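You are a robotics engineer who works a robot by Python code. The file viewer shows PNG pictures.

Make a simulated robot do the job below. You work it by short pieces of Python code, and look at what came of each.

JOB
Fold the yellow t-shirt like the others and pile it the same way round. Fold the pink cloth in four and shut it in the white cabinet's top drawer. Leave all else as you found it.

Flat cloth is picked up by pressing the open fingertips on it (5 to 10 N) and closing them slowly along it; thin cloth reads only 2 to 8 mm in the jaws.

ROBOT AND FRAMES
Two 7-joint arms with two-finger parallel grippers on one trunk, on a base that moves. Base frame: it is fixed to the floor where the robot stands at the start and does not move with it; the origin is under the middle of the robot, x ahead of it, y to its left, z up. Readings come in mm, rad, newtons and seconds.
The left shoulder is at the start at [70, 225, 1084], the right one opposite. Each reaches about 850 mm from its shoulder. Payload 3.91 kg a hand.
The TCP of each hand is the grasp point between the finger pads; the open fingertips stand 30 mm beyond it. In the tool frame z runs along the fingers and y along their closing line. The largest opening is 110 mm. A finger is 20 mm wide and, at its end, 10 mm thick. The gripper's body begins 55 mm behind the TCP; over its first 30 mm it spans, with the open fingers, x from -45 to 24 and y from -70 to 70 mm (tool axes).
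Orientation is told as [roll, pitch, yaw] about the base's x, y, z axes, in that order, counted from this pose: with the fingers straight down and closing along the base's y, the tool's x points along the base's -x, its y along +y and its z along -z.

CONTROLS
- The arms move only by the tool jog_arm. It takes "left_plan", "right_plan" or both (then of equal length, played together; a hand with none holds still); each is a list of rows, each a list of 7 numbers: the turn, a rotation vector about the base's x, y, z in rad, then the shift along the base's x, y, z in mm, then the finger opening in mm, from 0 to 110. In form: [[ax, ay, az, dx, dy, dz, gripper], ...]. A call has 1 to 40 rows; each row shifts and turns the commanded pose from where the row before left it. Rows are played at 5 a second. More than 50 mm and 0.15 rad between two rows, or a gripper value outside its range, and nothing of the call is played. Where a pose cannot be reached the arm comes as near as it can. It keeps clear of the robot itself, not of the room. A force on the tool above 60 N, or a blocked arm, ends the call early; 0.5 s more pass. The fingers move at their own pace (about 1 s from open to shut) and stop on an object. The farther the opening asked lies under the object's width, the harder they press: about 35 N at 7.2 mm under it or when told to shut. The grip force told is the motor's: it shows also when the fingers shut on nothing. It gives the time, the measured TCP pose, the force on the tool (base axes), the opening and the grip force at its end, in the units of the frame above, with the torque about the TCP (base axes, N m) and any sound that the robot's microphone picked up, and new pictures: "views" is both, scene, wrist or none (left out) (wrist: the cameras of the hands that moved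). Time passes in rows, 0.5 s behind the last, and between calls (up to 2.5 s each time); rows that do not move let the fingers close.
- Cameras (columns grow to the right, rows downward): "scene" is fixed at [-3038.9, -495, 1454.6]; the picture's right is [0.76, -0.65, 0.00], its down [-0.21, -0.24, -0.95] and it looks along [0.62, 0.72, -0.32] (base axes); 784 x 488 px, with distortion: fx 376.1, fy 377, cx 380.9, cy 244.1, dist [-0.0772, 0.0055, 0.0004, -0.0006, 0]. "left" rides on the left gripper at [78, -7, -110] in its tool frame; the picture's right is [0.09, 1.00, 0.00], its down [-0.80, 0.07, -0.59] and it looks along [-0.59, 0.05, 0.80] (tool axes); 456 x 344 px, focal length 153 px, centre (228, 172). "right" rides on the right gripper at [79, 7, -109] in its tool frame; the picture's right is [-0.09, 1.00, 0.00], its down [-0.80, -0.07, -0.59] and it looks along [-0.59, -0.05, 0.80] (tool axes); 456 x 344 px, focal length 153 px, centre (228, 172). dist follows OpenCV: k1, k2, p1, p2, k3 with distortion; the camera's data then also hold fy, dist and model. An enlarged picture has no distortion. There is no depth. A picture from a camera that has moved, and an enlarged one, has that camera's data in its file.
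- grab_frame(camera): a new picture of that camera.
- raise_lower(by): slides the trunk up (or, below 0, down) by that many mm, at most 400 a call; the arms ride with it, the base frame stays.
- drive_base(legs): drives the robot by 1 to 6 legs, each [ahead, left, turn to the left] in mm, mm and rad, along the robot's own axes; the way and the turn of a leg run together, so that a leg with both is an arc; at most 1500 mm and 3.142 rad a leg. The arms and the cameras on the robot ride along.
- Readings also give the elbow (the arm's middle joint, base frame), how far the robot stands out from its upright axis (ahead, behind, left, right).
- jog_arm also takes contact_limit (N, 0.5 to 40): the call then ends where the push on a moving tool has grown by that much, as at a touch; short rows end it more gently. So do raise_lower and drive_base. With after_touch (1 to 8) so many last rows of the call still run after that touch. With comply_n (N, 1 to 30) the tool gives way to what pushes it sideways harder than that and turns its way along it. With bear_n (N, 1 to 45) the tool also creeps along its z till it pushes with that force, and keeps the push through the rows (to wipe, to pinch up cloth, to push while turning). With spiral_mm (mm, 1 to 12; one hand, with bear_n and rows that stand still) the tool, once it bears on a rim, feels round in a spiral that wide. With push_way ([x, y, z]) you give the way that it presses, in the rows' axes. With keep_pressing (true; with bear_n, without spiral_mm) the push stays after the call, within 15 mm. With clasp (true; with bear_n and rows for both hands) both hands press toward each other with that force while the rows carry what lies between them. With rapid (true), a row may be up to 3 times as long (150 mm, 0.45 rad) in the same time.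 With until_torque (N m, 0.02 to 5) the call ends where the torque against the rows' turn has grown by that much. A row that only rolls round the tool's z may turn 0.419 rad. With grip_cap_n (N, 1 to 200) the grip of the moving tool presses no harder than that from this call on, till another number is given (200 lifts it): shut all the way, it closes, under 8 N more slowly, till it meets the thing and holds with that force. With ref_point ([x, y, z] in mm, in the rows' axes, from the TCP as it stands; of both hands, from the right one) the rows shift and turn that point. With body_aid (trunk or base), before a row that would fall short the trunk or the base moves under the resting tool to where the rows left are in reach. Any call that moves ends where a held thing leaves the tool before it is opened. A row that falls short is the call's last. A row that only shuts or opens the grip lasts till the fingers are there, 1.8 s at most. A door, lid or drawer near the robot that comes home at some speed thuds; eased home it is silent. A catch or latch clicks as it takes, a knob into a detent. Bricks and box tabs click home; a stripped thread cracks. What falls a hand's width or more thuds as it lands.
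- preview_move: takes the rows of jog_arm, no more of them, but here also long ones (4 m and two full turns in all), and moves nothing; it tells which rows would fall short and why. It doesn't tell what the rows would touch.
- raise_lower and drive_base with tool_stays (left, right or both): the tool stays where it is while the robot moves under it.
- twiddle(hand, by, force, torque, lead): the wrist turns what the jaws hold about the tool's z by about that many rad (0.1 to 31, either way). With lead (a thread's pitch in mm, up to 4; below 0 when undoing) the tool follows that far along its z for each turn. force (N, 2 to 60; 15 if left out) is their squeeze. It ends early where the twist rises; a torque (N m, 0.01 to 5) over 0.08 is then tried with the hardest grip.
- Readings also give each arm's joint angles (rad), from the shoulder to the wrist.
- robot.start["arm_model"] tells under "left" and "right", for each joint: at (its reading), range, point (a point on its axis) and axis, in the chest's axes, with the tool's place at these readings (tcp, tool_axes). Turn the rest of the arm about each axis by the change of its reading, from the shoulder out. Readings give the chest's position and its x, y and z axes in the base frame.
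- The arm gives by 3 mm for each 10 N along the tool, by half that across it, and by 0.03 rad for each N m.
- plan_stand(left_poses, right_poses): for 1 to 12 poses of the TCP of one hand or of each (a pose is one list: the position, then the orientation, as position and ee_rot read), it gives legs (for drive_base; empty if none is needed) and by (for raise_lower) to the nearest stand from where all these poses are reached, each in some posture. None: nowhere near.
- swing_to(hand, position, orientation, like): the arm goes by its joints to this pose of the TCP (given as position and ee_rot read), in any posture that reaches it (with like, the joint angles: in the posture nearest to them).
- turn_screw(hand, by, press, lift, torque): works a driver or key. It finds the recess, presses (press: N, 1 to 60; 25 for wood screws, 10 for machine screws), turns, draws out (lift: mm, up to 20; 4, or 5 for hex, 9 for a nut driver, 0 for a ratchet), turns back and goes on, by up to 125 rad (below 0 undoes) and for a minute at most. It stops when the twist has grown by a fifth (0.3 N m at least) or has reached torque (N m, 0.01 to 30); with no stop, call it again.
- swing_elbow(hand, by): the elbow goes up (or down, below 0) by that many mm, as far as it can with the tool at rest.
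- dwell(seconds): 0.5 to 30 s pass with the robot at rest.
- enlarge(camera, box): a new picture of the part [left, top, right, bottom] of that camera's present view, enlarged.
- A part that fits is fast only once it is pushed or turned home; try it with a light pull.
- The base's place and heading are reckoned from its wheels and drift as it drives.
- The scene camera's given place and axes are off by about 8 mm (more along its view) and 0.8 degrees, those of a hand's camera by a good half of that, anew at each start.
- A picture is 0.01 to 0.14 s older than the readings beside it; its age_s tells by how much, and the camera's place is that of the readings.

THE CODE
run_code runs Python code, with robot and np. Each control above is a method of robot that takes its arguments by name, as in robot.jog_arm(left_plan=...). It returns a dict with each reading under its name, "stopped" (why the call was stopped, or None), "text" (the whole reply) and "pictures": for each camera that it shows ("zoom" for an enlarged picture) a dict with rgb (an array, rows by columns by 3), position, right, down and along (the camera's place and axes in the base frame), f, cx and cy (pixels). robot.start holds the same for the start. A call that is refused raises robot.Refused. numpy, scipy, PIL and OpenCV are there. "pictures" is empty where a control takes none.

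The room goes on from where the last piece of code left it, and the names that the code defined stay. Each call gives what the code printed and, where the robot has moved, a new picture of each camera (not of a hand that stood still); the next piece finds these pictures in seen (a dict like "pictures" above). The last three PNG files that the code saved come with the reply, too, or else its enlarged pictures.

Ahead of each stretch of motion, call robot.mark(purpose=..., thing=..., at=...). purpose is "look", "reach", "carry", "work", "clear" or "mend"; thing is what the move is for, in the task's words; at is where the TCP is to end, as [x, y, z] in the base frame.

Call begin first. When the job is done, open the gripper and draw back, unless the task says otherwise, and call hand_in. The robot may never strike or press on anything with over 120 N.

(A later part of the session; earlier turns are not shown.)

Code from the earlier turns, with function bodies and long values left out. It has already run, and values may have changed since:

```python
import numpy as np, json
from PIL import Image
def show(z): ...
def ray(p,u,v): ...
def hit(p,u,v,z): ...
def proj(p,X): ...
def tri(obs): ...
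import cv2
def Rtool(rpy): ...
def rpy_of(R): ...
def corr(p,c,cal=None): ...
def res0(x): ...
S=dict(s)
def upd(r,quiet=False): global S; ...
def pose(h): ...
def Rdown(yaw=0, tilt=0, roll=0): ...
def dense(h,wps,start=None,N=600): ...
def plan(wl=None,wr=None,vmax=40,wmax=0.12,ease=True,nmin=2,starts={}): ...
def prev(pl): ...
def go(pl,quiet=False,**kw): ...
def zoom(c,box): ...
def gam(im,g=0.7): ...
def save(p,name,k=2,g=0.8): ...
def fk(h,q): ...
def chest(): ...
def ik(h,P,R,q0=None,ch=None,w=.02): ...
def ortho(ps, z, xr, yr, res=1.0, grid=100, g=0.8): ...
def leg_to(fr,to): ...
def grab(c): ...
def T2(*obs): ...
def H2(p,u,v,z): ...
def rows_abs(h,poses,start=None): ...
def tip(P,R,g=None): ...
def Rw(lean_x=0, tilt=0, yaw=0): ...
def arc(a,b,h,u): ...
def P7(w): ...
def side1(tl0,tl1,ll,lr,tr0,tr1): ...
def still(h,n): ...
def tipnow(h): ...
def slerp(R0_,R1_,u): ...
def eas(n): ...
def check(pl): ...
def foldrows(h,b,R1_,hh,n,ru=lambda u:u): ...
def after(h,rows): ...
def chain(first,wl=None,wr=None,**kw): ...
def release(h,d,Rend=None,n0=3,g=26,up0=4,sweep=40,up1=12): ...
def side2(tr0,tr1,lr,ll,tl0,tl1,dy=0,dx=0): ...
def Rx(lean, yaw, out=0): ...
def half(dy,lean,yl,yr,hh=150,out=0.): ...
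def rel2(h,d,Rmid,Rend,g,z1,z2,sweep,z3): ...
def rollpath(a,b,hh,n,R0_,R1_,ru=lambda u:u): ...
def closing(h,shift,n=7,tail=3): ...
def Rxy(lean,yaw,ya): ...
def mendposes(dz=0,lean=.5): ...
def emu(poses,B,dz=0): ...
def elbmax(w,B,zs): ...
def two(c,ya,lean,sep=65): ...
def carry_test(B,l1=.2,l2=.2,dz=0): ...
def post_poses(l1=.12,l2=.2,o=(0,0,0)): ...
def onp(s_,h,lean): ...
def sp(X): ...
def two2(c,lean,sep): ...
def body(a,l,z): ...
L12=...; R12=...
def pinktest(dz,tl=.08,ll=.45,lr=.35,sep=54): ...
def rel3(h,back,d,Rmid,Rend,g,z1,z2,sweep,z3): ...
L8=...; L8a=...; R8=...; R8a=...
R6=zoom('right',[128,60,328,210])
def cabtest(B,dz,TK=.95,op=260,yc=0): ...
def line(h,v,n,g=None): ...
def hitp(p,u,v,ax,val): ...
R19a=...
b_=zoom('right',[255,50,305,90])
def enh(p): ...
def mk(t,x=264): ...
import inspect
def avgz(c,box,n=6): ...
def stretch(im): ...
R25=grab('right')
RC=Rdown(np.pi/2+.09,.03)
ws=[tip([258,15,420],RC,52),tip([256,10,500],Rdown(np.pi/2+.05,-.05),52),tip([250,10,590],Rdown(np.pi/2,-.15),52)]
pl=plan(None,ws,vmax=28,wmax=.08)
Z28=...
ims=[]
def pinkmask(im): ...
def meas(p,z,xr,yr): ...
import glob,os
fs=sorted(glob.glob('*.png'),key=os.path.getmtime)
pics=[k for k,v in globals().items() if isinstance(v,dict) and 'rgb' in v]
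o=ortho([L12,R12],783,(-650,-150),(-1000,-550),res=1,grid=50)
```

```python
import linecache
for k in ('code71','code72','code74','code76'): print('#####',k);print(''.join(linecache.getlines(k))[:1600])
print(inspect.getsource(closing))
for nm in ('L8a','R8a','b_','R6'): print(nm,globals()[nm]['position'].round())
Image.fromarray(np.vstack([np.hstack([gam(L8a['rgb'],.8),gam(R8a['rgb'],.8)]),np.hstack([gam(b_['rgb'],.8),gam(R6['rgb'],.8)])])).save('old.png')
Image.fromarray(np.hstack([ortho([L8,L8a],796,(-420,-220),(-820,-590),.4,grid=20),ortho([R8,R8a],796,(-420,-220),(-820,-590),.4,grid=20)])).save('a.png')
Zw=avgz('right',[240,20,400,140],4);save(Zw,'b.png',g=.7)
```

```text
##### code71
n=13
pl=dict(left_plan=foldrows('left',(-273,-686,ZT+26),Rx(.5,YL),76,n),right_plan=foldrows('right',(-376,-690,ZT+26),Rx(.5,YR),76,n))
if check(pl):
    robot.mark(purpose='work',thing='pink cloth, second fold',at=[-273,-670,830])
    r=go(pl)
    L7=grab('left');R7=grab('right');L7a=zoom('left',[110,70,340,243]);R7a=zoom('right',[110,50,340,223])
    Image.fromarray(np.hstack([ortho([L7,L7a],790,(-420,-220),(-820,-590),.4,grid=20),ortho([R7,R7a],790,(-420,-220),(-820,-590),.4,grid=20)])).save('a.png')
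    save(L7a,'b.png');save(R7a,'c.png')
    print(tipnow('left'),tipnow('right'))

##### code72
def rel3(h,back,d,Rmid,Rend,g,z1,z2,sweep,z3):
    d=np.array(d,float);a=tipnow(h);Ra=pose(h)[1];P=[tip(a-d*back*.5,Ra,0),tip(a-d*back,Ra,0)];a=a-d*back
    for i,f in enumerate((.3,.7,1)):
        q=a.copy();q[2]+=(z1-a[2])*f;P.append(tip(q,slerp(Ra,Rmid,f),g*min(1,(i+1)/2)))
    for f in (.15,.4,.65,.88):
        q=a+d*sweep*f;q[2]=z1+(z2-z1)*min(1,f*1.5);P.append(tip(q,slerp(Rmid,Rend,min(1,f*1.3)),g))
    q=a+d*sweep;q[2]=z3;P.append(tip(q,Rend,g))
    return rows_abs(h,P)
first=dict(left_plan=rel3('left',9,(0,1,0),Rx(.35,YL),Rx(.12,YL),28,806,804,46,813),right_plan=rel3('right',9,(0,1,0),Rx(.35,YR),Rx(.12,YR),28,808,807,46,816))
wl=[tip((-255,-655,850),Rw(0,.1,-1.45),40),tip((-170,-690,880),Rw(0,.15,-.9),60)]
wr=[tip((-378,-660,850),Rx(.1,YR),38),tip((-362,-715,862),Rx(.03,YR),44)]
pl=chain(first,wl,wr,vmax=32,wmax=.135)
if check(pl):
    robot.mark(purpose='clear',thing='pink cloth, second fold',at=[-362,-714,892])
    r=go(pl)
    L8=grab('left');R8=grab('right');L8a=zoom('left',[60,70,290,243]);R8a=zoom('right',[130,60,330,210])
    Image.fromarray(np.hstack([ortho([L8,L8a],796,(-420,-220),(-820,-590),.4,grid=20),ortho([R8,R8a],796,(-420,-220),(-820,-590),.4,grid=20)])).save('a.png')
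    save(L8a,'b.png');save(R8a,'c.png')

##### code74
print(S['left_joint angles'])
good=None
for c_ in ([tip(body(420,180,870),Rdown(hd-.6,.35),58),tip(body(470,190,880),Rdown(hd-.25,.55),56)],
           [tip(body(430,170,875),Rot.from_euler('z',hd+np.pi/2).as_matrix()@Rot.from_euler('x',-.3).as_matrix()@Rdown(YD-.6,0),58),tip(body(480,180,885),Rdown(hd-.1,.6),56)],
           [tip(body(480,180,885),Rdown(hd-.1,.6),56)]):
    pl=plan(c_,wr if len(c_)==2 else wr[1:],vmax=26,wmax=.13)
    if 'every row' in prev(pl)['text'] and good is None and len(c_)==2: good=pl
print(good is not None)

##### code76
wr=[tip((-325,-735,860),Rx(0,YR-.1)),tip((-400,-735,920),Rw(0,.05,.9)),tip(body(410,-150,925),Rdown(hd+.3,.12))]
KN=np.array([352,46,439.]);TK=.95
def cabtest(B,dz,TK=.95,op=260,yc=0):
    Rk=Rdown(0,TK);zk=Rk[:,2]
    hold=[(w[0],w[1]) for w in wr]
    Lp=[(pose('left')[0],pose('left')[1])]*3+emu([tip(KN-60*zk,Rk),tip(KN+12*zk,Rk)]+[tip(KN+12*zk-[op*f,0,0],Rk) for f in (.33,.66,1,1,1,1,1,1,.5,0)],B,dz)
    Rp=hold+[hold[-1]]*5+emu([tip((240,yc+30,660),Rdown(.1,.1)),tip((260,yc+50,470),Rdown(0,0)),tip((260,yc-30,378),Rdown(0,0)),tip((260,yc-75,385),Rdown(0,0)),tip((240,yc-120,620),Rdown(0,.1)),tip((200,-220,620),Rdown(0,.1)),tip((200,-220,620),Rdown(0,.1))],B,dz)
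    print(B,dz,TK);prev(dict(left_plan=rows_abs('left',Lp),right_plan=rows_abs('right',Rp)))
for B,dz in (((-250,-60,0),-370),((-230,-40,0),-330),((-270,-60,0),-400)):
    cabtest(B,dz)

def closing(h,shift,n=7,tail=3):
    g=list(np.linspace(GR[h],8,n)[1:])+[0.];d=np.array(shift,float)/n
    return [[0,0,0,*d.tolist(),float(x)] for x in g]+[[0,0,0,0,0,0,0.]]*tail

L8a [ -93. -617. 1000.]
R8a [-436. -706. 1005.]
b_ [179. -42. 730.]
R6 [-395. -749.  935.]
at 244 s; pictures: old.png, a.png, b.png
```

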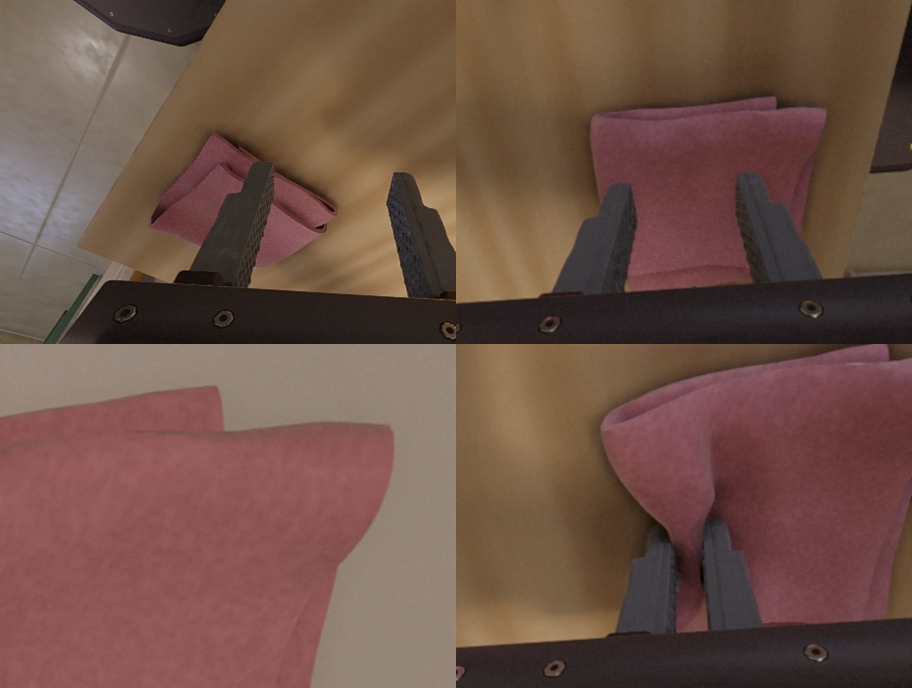

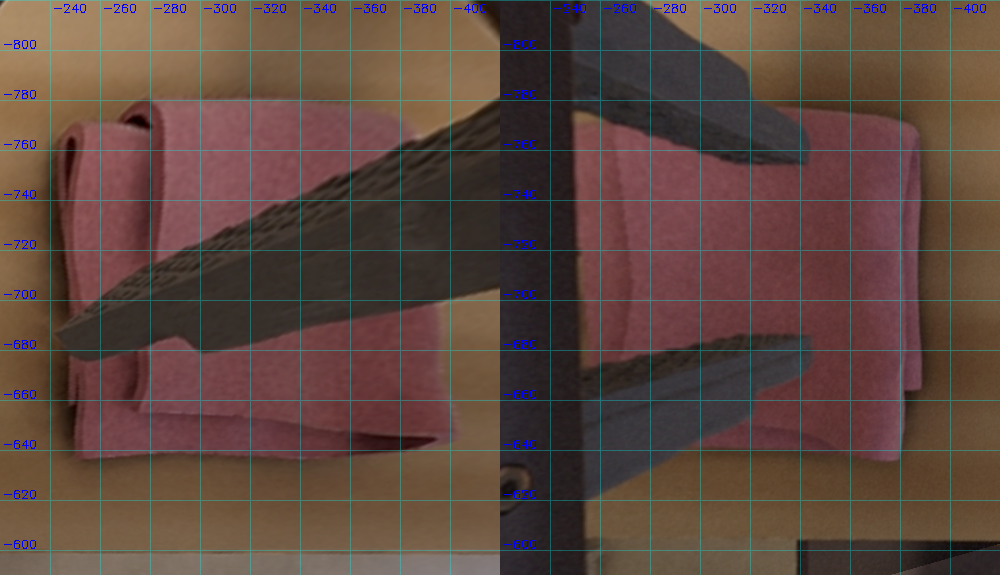

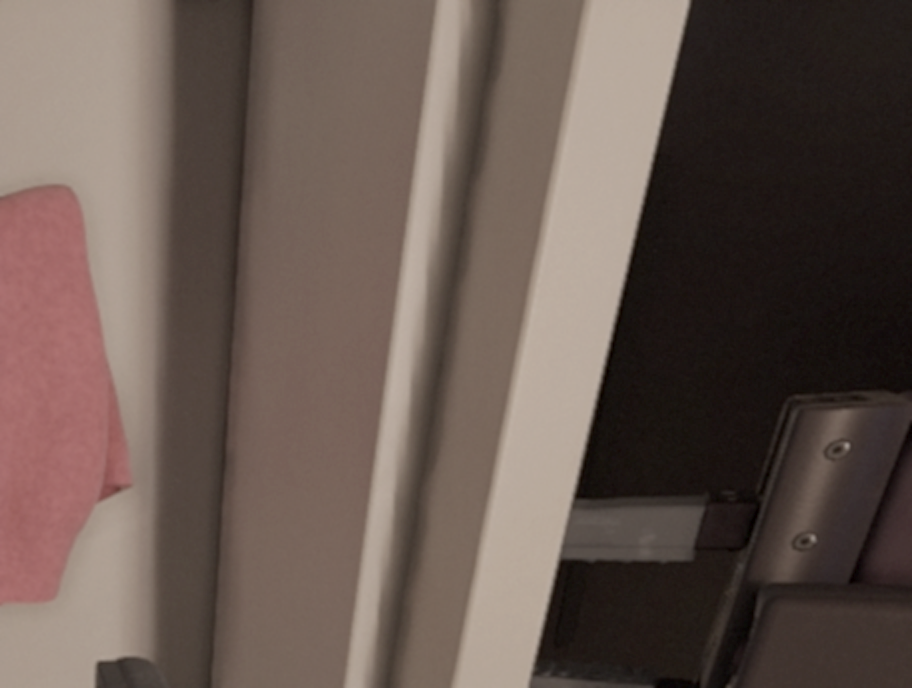

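```python
print('inner wall top',H2(Zw,435,0,506).round(),H2(Zw,345,688,506).round(),'panel top',H2(Zw,585,0,535).round(),H2(Zw,455,688,535).round(),'floor edge',H2(Zw,252,0,375).round(),H2(Zw,213,688,375).round())
RP=Rdown(.135,-.03)
wr=[tip((258,-35,540),Rdown(.85,-.08),48),tip((262,-70,450),Rdown(.25,-.03),44),tip((262,-76,404),RP,44)]
pl=plan(None,wr,vmax=30,wmax=.135)
RL=Rdown(0.05,0)
nxt=[tip((262,-76,378),RP),tip((262,-70,450),RP),tip((266,-85,545),RL),tip((268,-58,478),RL),tip((268,8,410),RL),tip((268,40,391),RL),tip((268,66,410),RL),tip((262,50,590),RL)]
ex=dict(right_plan=pl['right_plan']+rows_abs('right',nxt,start=after('right',pl['right_plan'])))
print(check(ex))
```

```text
inner wall top [ 144. -105.  506.] [143.  35. 506.] panel top [130. -95. 535.] [130.  28. 535.] floor edge [ 143. -145.  375.] [142.  74. 375.]
right_plan 22 max step 180.8 0.141
22 rows: every row is in reach
True
at 244 s; pictures: scene
```

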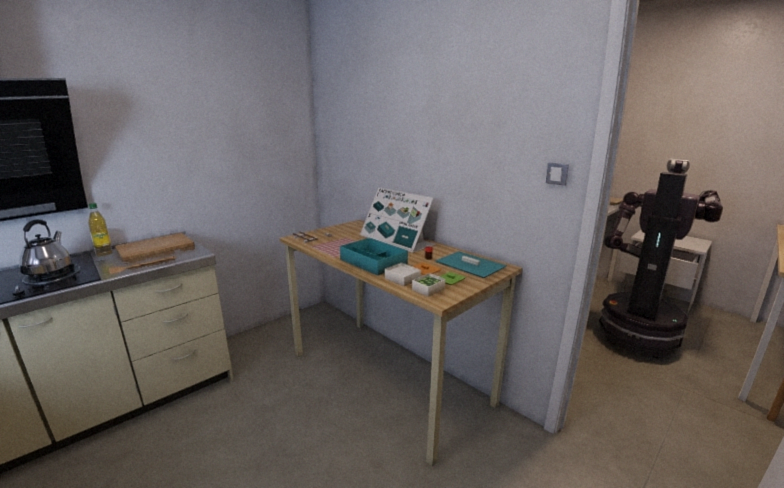

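```python
print('side wall foot',hit(R25,76,20,375).round(),hit(R25,200,3,375).round())
RP=Rdown(.135,-.03,.05)
wr=[tip((258,-35,540),Rdown(.85,-.08),48),tip((262,-70,450),Rdown(.25,-.03,.03),44),tip((262,-75,400),RP,44)]
pl=plan(None,wr,vmax=30,wmax=.135)
if check(pl) and hit(R25,200,3,375)[1]<-163:
    robot.mark(purpose='mend',thing="pink cloth's turned-under corner",at=[262,-77,410])
    go(pl)
    R29=grab('right');Z29=avgz('right',[100,10,400,236],4);save(stretch(Z29['rgb']),'Z29.png',k=2,g=.9)
    Image.fromarray(ortho(Z29,386,(150,400),(-190,70),res=.35,grid=25)).save('R29o.png')
    print(tipnow('right'),R29['position'])
```

```text
side wall foot [ 435. -172.  375.] [ 291. -173.  375.]
right_plan 14 max step 25.0 0.143
14 rows: every row is in reach
stopped: None t 246.8
  left [73.9, 34.0, 447.3] [-0.003, -0.944, 0.005] F [-0.1, -5.3, -2.2] open 33.9 grip 35.0 elb [-311.0, 252.0, 682.0]
  right [263.7, -76.4, 429.0] [0.052, 0.038, 0.136] F [-0.8, 2.9, -0.6] open 45.6 grip 0.0 elb [115.0, -270.0, 849.0]
  base [-245.8, -8.1, 0.044] chest [-241.7, -9.1, 952.8]
[262.4 -75.  399.1] [194.9 -87.8 545.6]
at 247 s; pictures: scene, right, Z29.png, R29o.png
```

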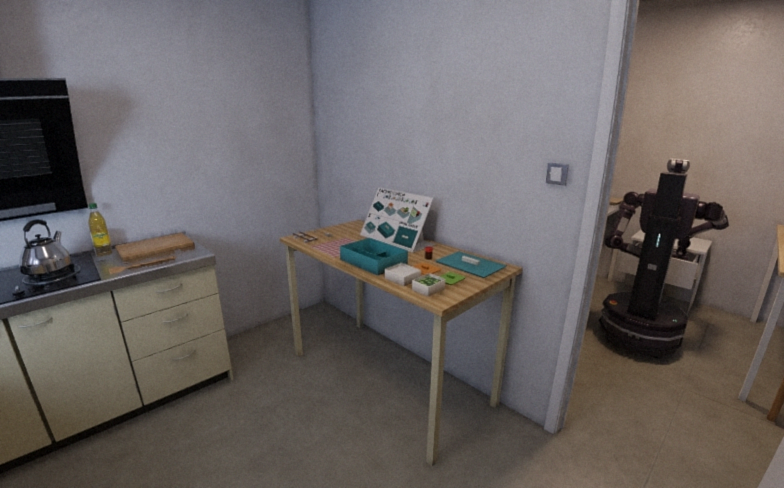

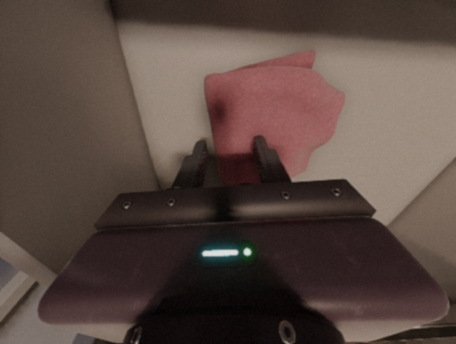

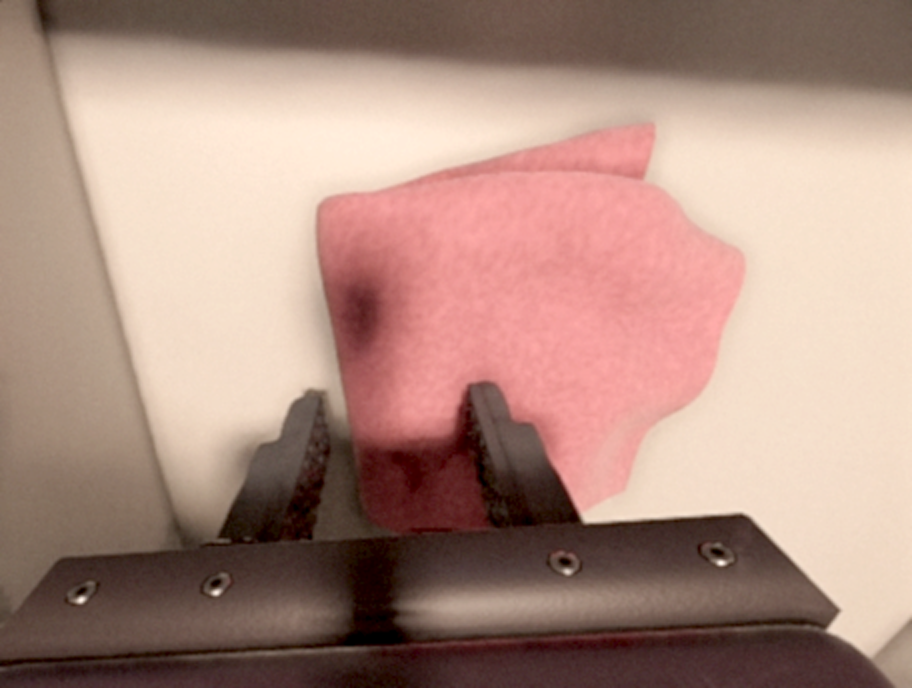

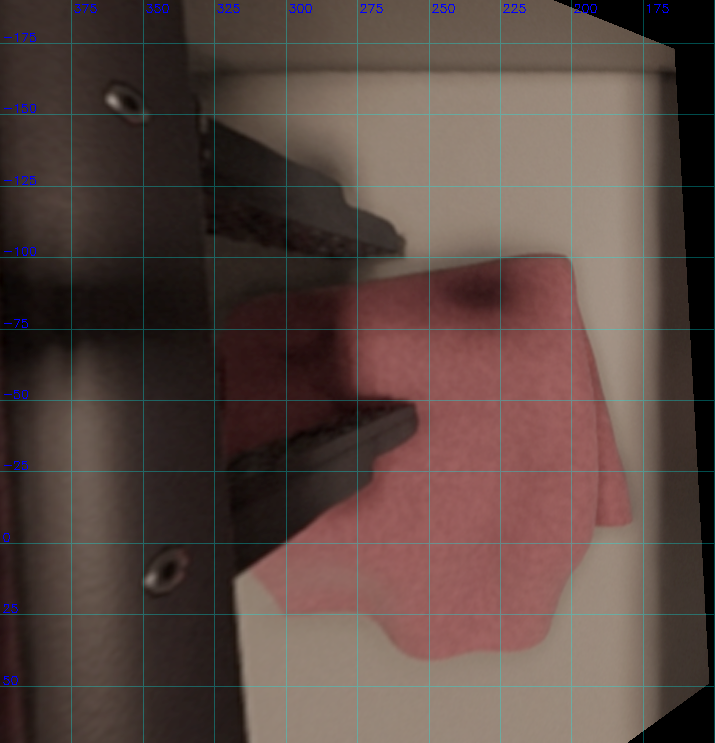

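```python
rows=[[0,0,0,0,1,-6,44],[0,0,0,0,1,-5,44],[0,0,0,0,0,-3,44]]
go(dict(right_plan=rows))
r=go(dict(right_plan=still('right',7)),bear_n=8);print(tipnow('right'))
if S['right_contact_force'][2]>4:
    r=go(dict(right_plan=closing('right',(-2,14,0),8)),bear_n=8)
Z30=avgz('right',[100,10,400,236],3);save(stretch(Z30['rgb']),'Z30.png',k=2,g=.9);print(tipnow('right'))
```

```text
stopped: None t 247.7
  left [73.9, 34.0, 447.3] [-0.003, -0.944, 0.005] F [0.2, -5.2, -2.1] open 33.9 grip 35.3 elb [-310.0, 252.0, 682.0]
  right [262.8, -74.8, 417.1] [0.054, 0.038, 0.138] F [0.5, 0.5, 2.1] open 45.6 grip 0.1 elb [113.0, -263.0, 841.0]
  base [-245.8, -8.1, 0.044] chest [-242.0, -9.2, 952.8]
stopped: None t 249.4
  left [73.9, 34.0, 447.3] [-0.003, -0.944, 0.005] F [0.3, -5.8, -2.2] open 33.9 grip 35.4 elb [-310.0, 252.0, 682.0]
  right [263.3, -74.0, 413.6] [0.059, 0.037, 0.138] F [0.0, -0.2, 8.4] open 45.6 grip 0.0 elb [112.0, -262.0, 839.0]
  base [-245.8, -8.1, 0.044] chest [-242.6, -9.2, 952.8]
[262.  -72.4 383.7]
stopped: None t 251.9
  left [73.9, 34.0, 447.3] [-0.003, -0.944, 0.005] F [0.4, -5.9, -2.1] open 33.9 grip 34.6 elb [-310.0, 252.0, 682.0]
  right [262.6, -59.9, 414.5] [0.051, 0.03, 0.134] F [0.3, -2.1, 9.2] open 9.8 grip 34.4 elb [112.0, -251.0, 837.0]
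  base [-245.8, -8.2, 0.044] chest [-242.8, -9.2, 952.8]
[261.5 -58.5 384.6]
at 252 s; pictures: scene, right, Z30.png
```

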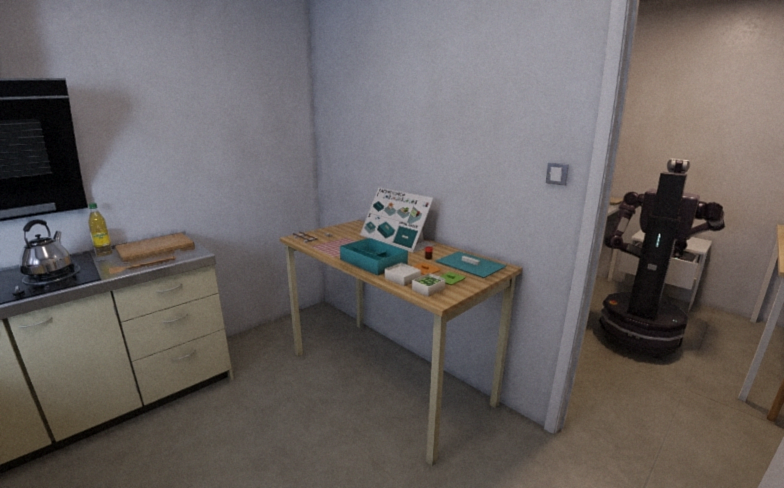

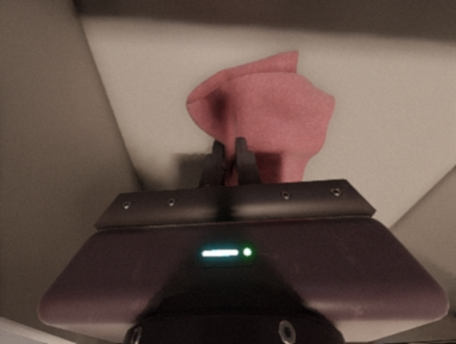

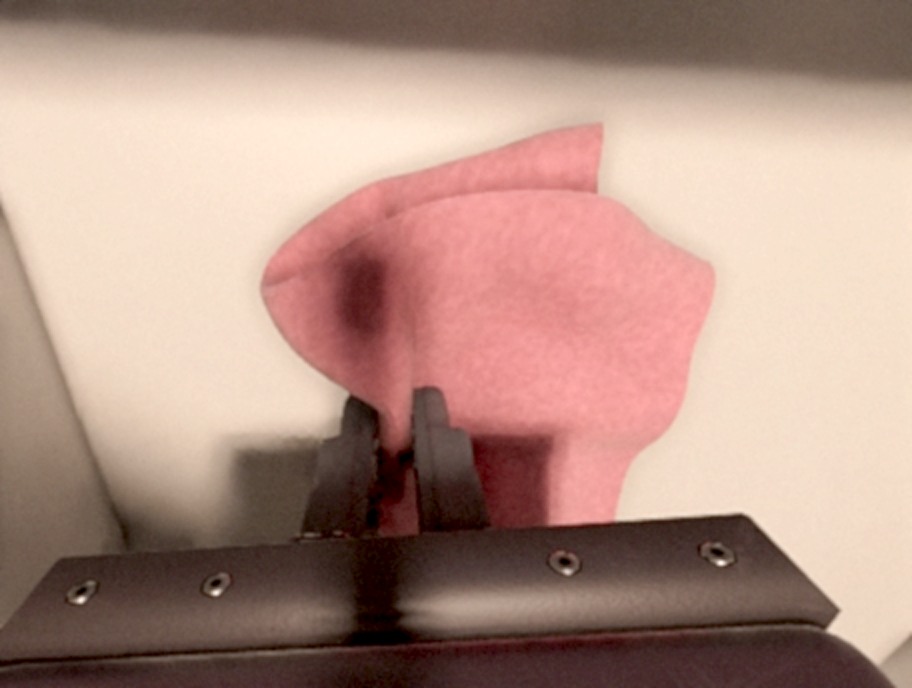

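```python
RL=Rdown(0.03,0)
wr=[tip((263,-58,425),Rdown(.12,-.02,.03)),tip((266,-70,495),Rdown(.06,0)),tip((268,-84,548),RL)]
pl=plan(None,wr,vmax=24)
if check(pl):
    robot.mark(purpose='mend',thing="pink cloth's turned-under corner",at=[268,-84,578])
    go(pl)
    R31=grab('right');Z31=avgz('right',[140,40,330,183],4);save(stretch(Z31['rgb']),'Z31.png',k=2,g=.9);print(tipnow('right'),R31['position'])
```

```text
right_plan 8 max step 26.7 0.029
8 rows: every row is in reach
stopped: None t 253.9
  left [73.9, 34.0, 447.3] [-0.004, -0.946, 0.005] F [-0.8, -5.3, -2.1] open 33.9 grip 34.7 elb [-310.0, 252.0, 682.0]
  right [266.8, -84.0, 573.9] [0.0, 0.005, 0.033] F [0.4, 1.6, -0.9] open 9.8 grip 33.9 elb [122.0, -317.0, 921.0]
  base [-245.8, -8.1, 0.044] chest [-241.8, -9.4, 953.3]
[266.7 -84.  543.9] [193.1 -82.3 688.1]
at 254 s; pictures: scene, right, Z31.png
```

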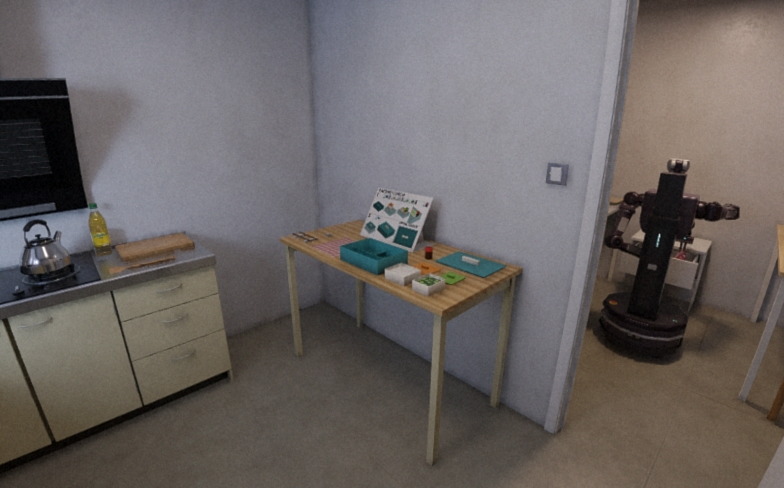

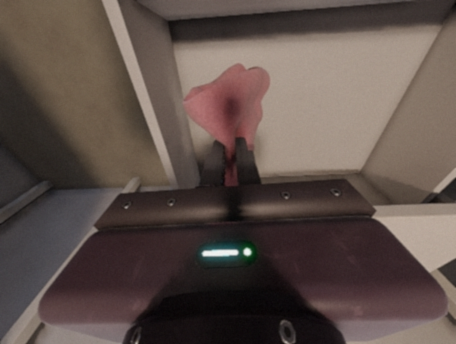

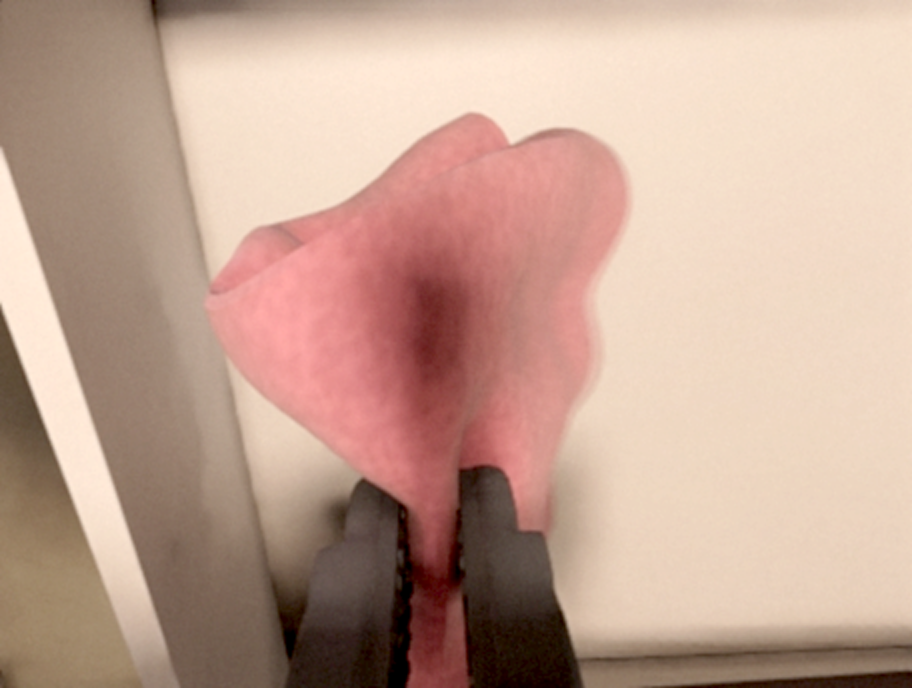

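```python
def RR(roll): return Rdown(0.0,0,roll)
wr=[tip((269,-90,543),RR(-.28)),tip((270,-68,511),RR(-.40)),tip((270,-38,478),RR(-.35)),tip((270,-4,441),RR(-.24)),tip((270,26,411),RR(-.12)),tip((270,48,395),RR(-.04))]
pl=plan(None,wr,vmax=24,wmax=.12)
ex=dict(right_plan=pl['right_plan']+[[0,0,0,0,26,8,30],[0,0,0,0,-10,180,30]])
if check(ex):
    robot.mark(purpose='mend',thing='pink cloth, laid again in the top drawer',at=[270,49,425])
    go(pl)
    R32=grab('right');Z32=avgz('right',[30,10,330,236],4);save(stretch(Z32['rgb']),'Z32.png',k=2,g=.9);print(tipnow('right'),R32['position'])
    Image.fromarray(ortho([R32,Z32],386,(150,400),(-150,110),res=.35,grid=25)).save('R32o.png')
```

```text
right_plan 15 max step 180.3 0.112
15 rows: right hand would fall short: row 14 (row 14: the arm would meet the robot's body; short by 27.0 mm and 0.0 rad; another posture of the arm reaches the last pose; with body_aid the robot looks for a place from which the rows are in reach)
at 254 s; pictures: scene
```

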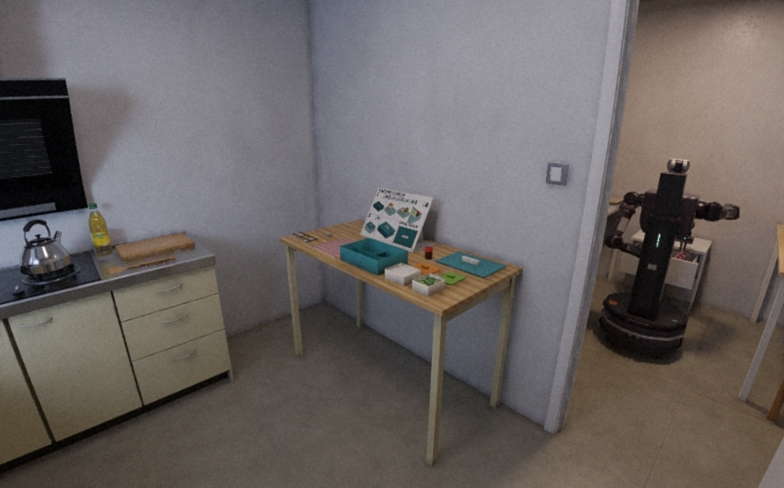

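```python
wr=[tip((269,-92,543),RR(-.28)),tip((270,-71,511),RR(-.40)),tip((270,-42,478),RR(-.34)),tip((270,-8,441),RR(-.22)),tip((270,21,411),RR(-.09)),tip((270,42,395),RR(.02))]
pl=plan(None,wr,vmax=24,wmax=.12)
nxt=[tip((270,54,398),RR(.1),40),tip((270,68,412),RR(.2),44),tip((266,40,500),RR(.2)),tip((262,0,590),RR(.1))]
ex=dict(right_plan=pl['right_plan']+rows_abs('right',nxt,start=after('right',pl['right_plan'])))
if check(ex):
    robot.mark(purpose='mend',thing='pink cloth, laid again in the top drawer',at=[270,41,425])
    go(pl)
    R32=grab('right');Z32=avgz('right',[30,10,330,236],4);save(stretch(Z32['rgb']),'Z32.png',k=2,g=.9);print(tipnow('right'),R32['position'])
    Image.fromarray(ortho([R32,Z32],386,(150,400),(-150,110),res=.35,grid=25)).save('R32o.png')
```

```text
right_plan 17 max step 97.8 0.111
17 rows: every row is in reach
stopped: None t 257.4
  left [73.9, 34.0, 447.3] [-0.004, -0.944, 0.003] F [-0.8, -6.1, -2.1] open 33.9 grip 34.8 elb [-310.0, 253.0, 681.0]
  right [269.9, 41.5, 425.0] [0.016, 0.002, -0.005] F [0.0, 1.0, -0.4] open 9.4 grip 32.5 elb [99.0, -143.0, 835.0]
  base [-245.8, -8.1, 0.044] chest [-242.0, -8.7, 952.4]
[269.8  42.  395. ] [195.9  44.1 539. ]
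at 257 s; pictures: scene, right, Z32.png, R32o.png
```

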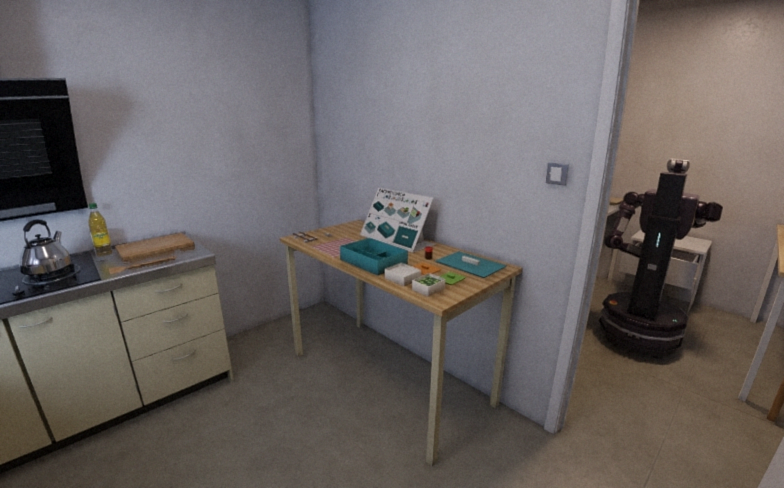

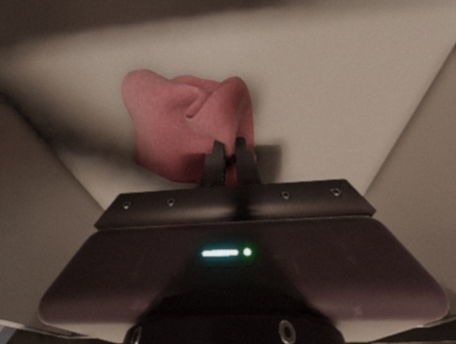

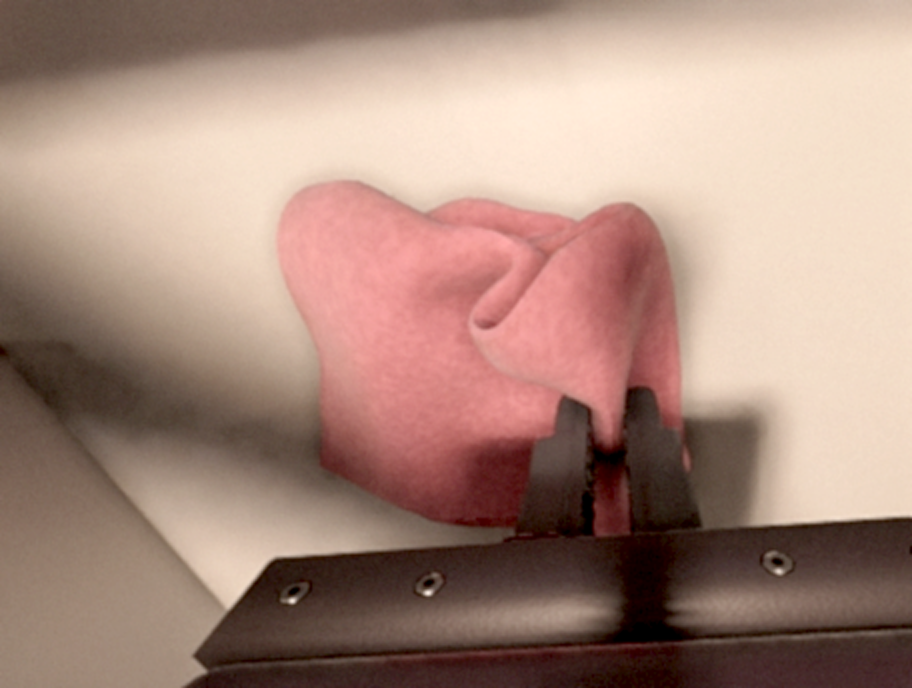

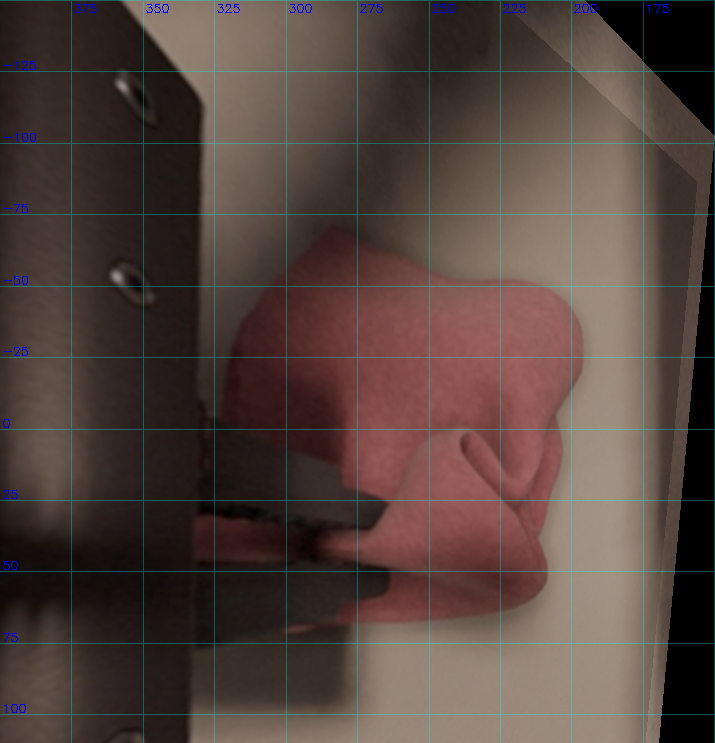

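```python
wr=[tip((270,42,470),RR(.08)),tip((270,48,552),RR(.16))]
pl=plan(None,wr,vmax=28)
lay=[tip((270,46,508),RR(.16)),tip((270,33,476),RR(.12)),tip((270,6,442),RR(.06)),tip((270,-30,410),RR(0)),tip((270,-62,393),RR(-.03))]
ex=dict(right_plan=pl['right_plan']+rows_abs('right',lay,start=after('right',pl['right_plan'])))
if check(ex):
    robot.mark(purpose='mend',thing='pink cloth, hung out again',at=[270,43,582])
    go(pl)
    R33=grab('right');Z33=avgz('right',[140,30,340,181],4);save(stretch(Z33['rgb']),'Z33.png',k=2,g=.9);print(tipnow('right'),R33['position'])
    sc=avgz('scene',[660,230,720,275],4);save(stretch(sc['rgb']),'sc.png',k=1,g=.9)
```

```text
right_plan 12 max step 46.8 0.06
12 rows: every row is in reach
stopped: None t 259.3
  left [73.9, 34.0, 447.2] [-0.004, -0.946, 0.005] F [-1.1, -5.8, -2.1] open 33.9 grip 34.4 elb [-310.0, 253.0, 682.0]
  right [269.9, 43.6, 582.0] [0.161, -0.004, -0.002] F [0.2, -0.7, -0.7] open 9.4 grip 32.2 elb [134.0, -241.0, 918.0]
  base [-245.8, -8.1, 0.044] chest [-241.8, -8.9, 953.7]
[270.   48.4 552.4] [195.3  29.6 694.6]
at 260 s; pictures: scene, right, Z33.png, sc.png
```

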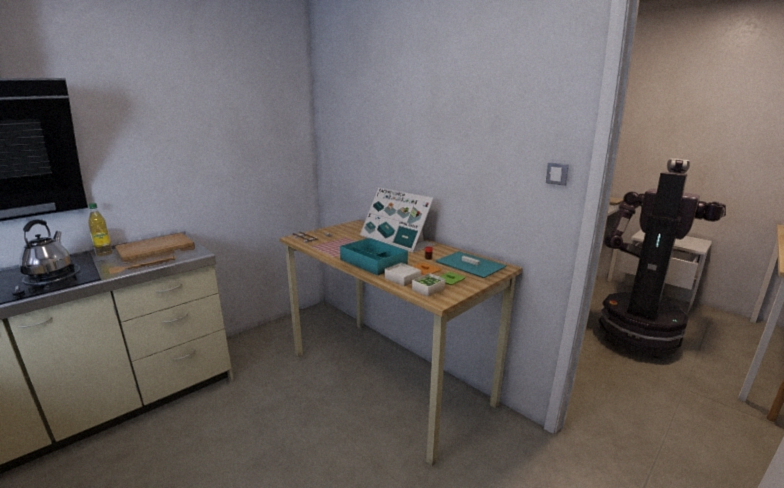

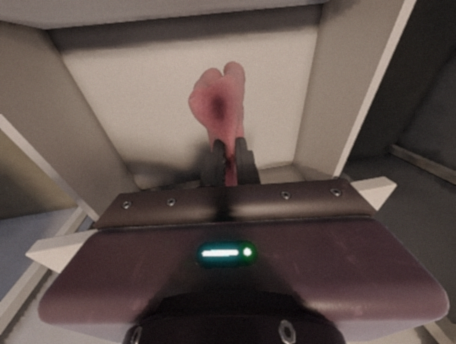

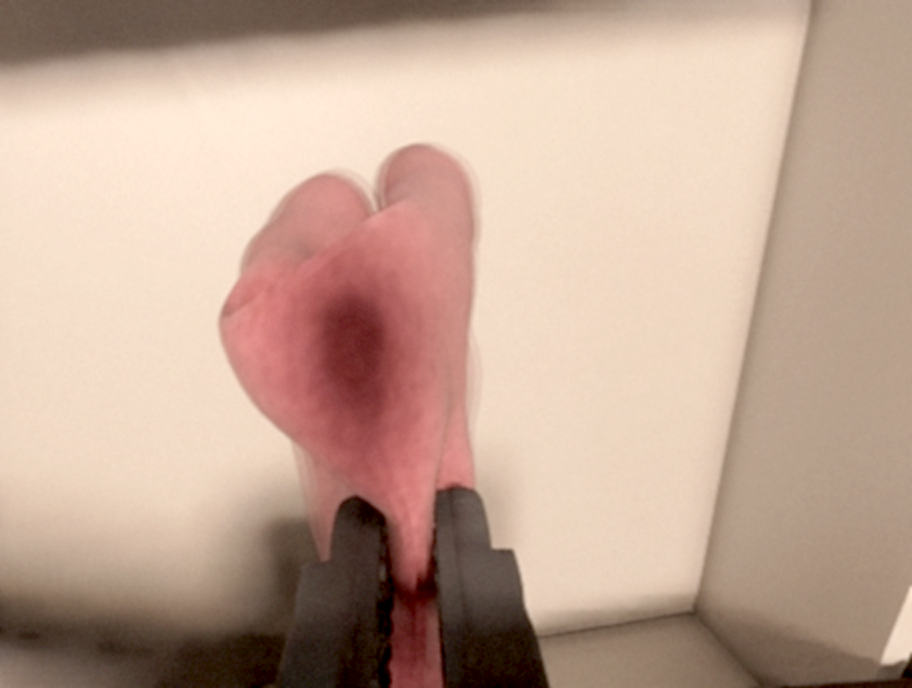

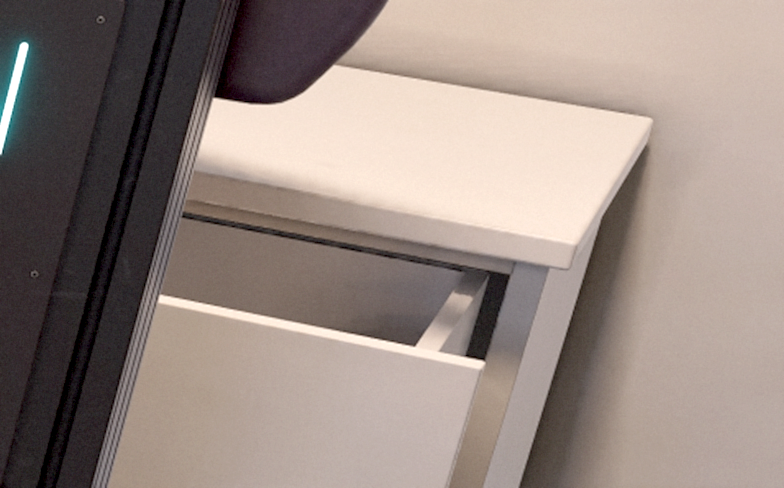

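```python
for uv in [(310,520),(330,180),(430,150),(470,480)]: print(uv,H2(Z33,*uv,435).round())
wr=[tip((270,54,540),RR(.32)),tip((270,38,508),RR(.35)),tip((270,14,476),RR(.28)),tip((270,-15,442),RR(.17)),tip((270,-44,412),RR(.06)),tip((270,-67,393),RR(-.02))]
pl=plan(None,wr,vmax=22,wmax=.11)
if check(pl):
    robot.mark(purpose='mend',thing='pink cloth, laid again in the top drawer',at=[270,-66,423])
    go(pl)
    R34=grab('right');Z34=avgz('right',[130,10,430,236],4);save(stretch(Z34['rgb']),'Z34.png',k=2,g=.9);print(tipnow('right'),R34['position'])
    Image.fromarray(ortho([R34,Z34],386,(150,400),(-150,110),res=.35,grid=25)).save('R34o.png')
```

```text
(310, 520) [319.  23. 435.]
(330, 180) [207.  48. 435.]
(430, 150) [202.  80. 435.]
(470, 480) [312.  89. 435.]
right_plan 12 max step 23.7 0.087
12 rows: every row is in reach
stopped: None t 264.8
  left [73.9, 34.0, 447.3] [-0.004, -0.946, 0.005] F [-1.0, -5.8, -2.1] open 33.9 grip 35.0 elb [-310.0, 253.0, 681.0]
  right [270.4, -66.8, 422.8] [-0.021, 0.002, 0.005] F [-0.7, 1.6, -1.8] open 9.0 grip 30.5 elb [117.0, -244.0, 848.0]
  base [-245.8, -8.1, 0.044] chest [-241.9, -9.1, 952.6]
[270.3 -67.4 392.8] [196.3 -60.8 536.5]
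at 265 s; pictures: scene, right, Z34.png, R34o.png
```

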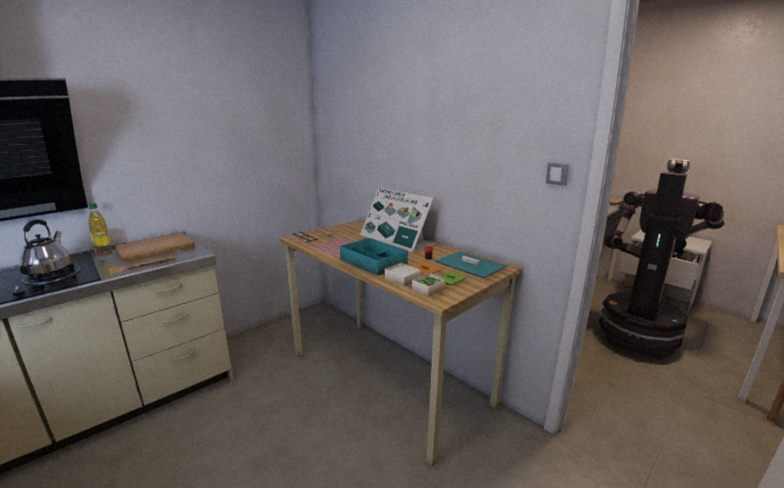

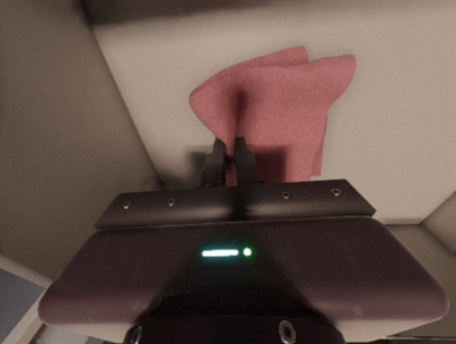

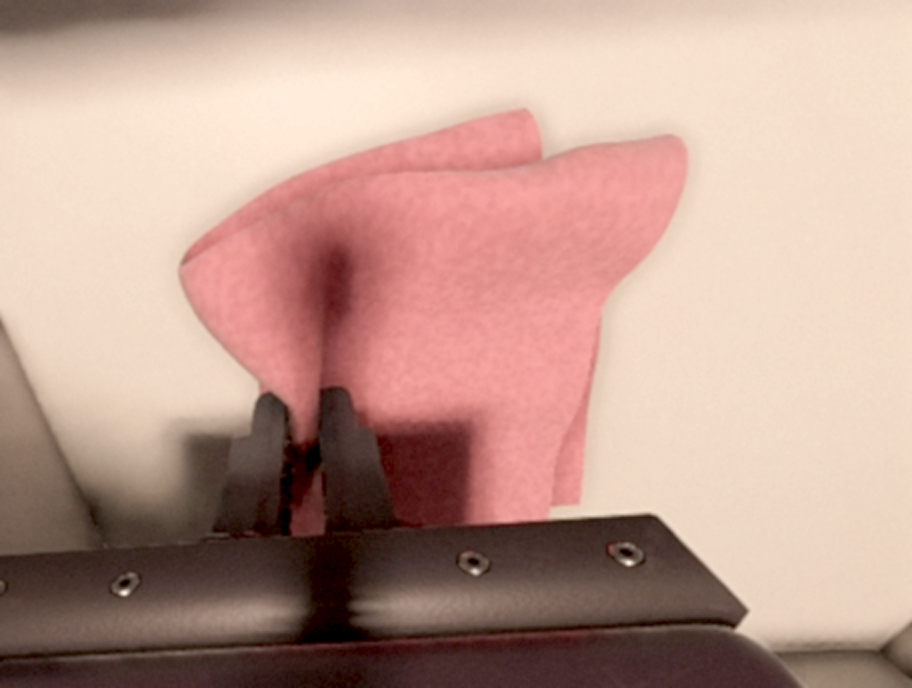

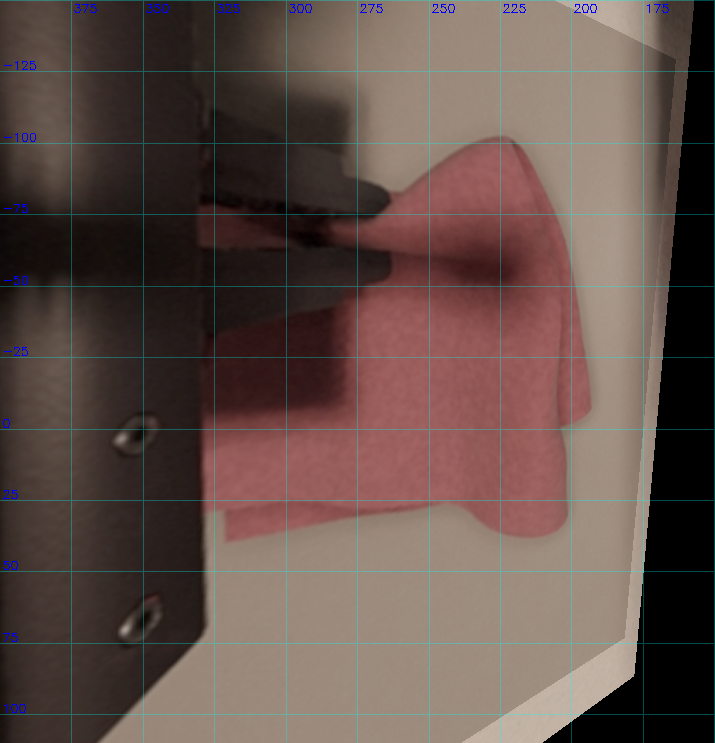

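```python
first=dict(right_plan=[[-.015,0,0,0,-2.5,2,22],[-.015,0,0,0,-5,2,36],[-.015,0,0,0,-5,2,44],[-.015,0,0,0,-5,4,44],[-.015,0,0,0,-4,10,44]])
wr=[tip((268,-86,500),Rdown(0,.03,-.04),60),tip((262,-80,595),Rdown(0,.06),70)]
pl=chain(first,None,wr,vmax=35)
if check(pl):
    robot.mark(purpose='clear',thing='pink cloth in the drawer',at=[260,-80,625])
    go(pl)
    R35=grab('right');uv=proj(R35,np.array([268,-30,384.]));print(uv)
    Z35=avgz('right',[int(uv[0]-70),int(uv[1]-53),int(uv[0]+70),int(uv[1]+53)],6);save(stretch(Z35['rgb']),'Z35.png',k=2,g=.9)
    Image.fromarray(ortho([R35,Z35],386,(150,400),(-140,80),res=.3,grid=25)).save('R35o.png')
    print(meas(Z35,386,(150,400),(-140,80)))
```

```text
right_plan 12 max step 34.7 0.026
12 rows: every row is in reach
stopped: None t 267.7
  left [73.9, 34.0, 447.3] [-0.004, -0.946, 0.005] F [-0.8, -5.6, -2.0] open 33.9 grip 34.9 elb [-310.0, 254.0, 680.0]
  right [259.8, -80.5, 624.9] [0.002, -0.058, -0.002] F [0.3, 0.0, -2.0] open 69.0 grip 0.0 elb [120.0, -329.0, 960.0]
  base [-245.8, -8.1, 0.044] chest [-241.9, -9.4, 950.7]
[252.7  95.9]
{'area': np.float64(17994.0), 'hull': 19062.0, 'rect': (140, 151), 'fill': np.float64(0.85)}
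at 268 s; pictures: scene, right, Z35.png, R35o.png
```

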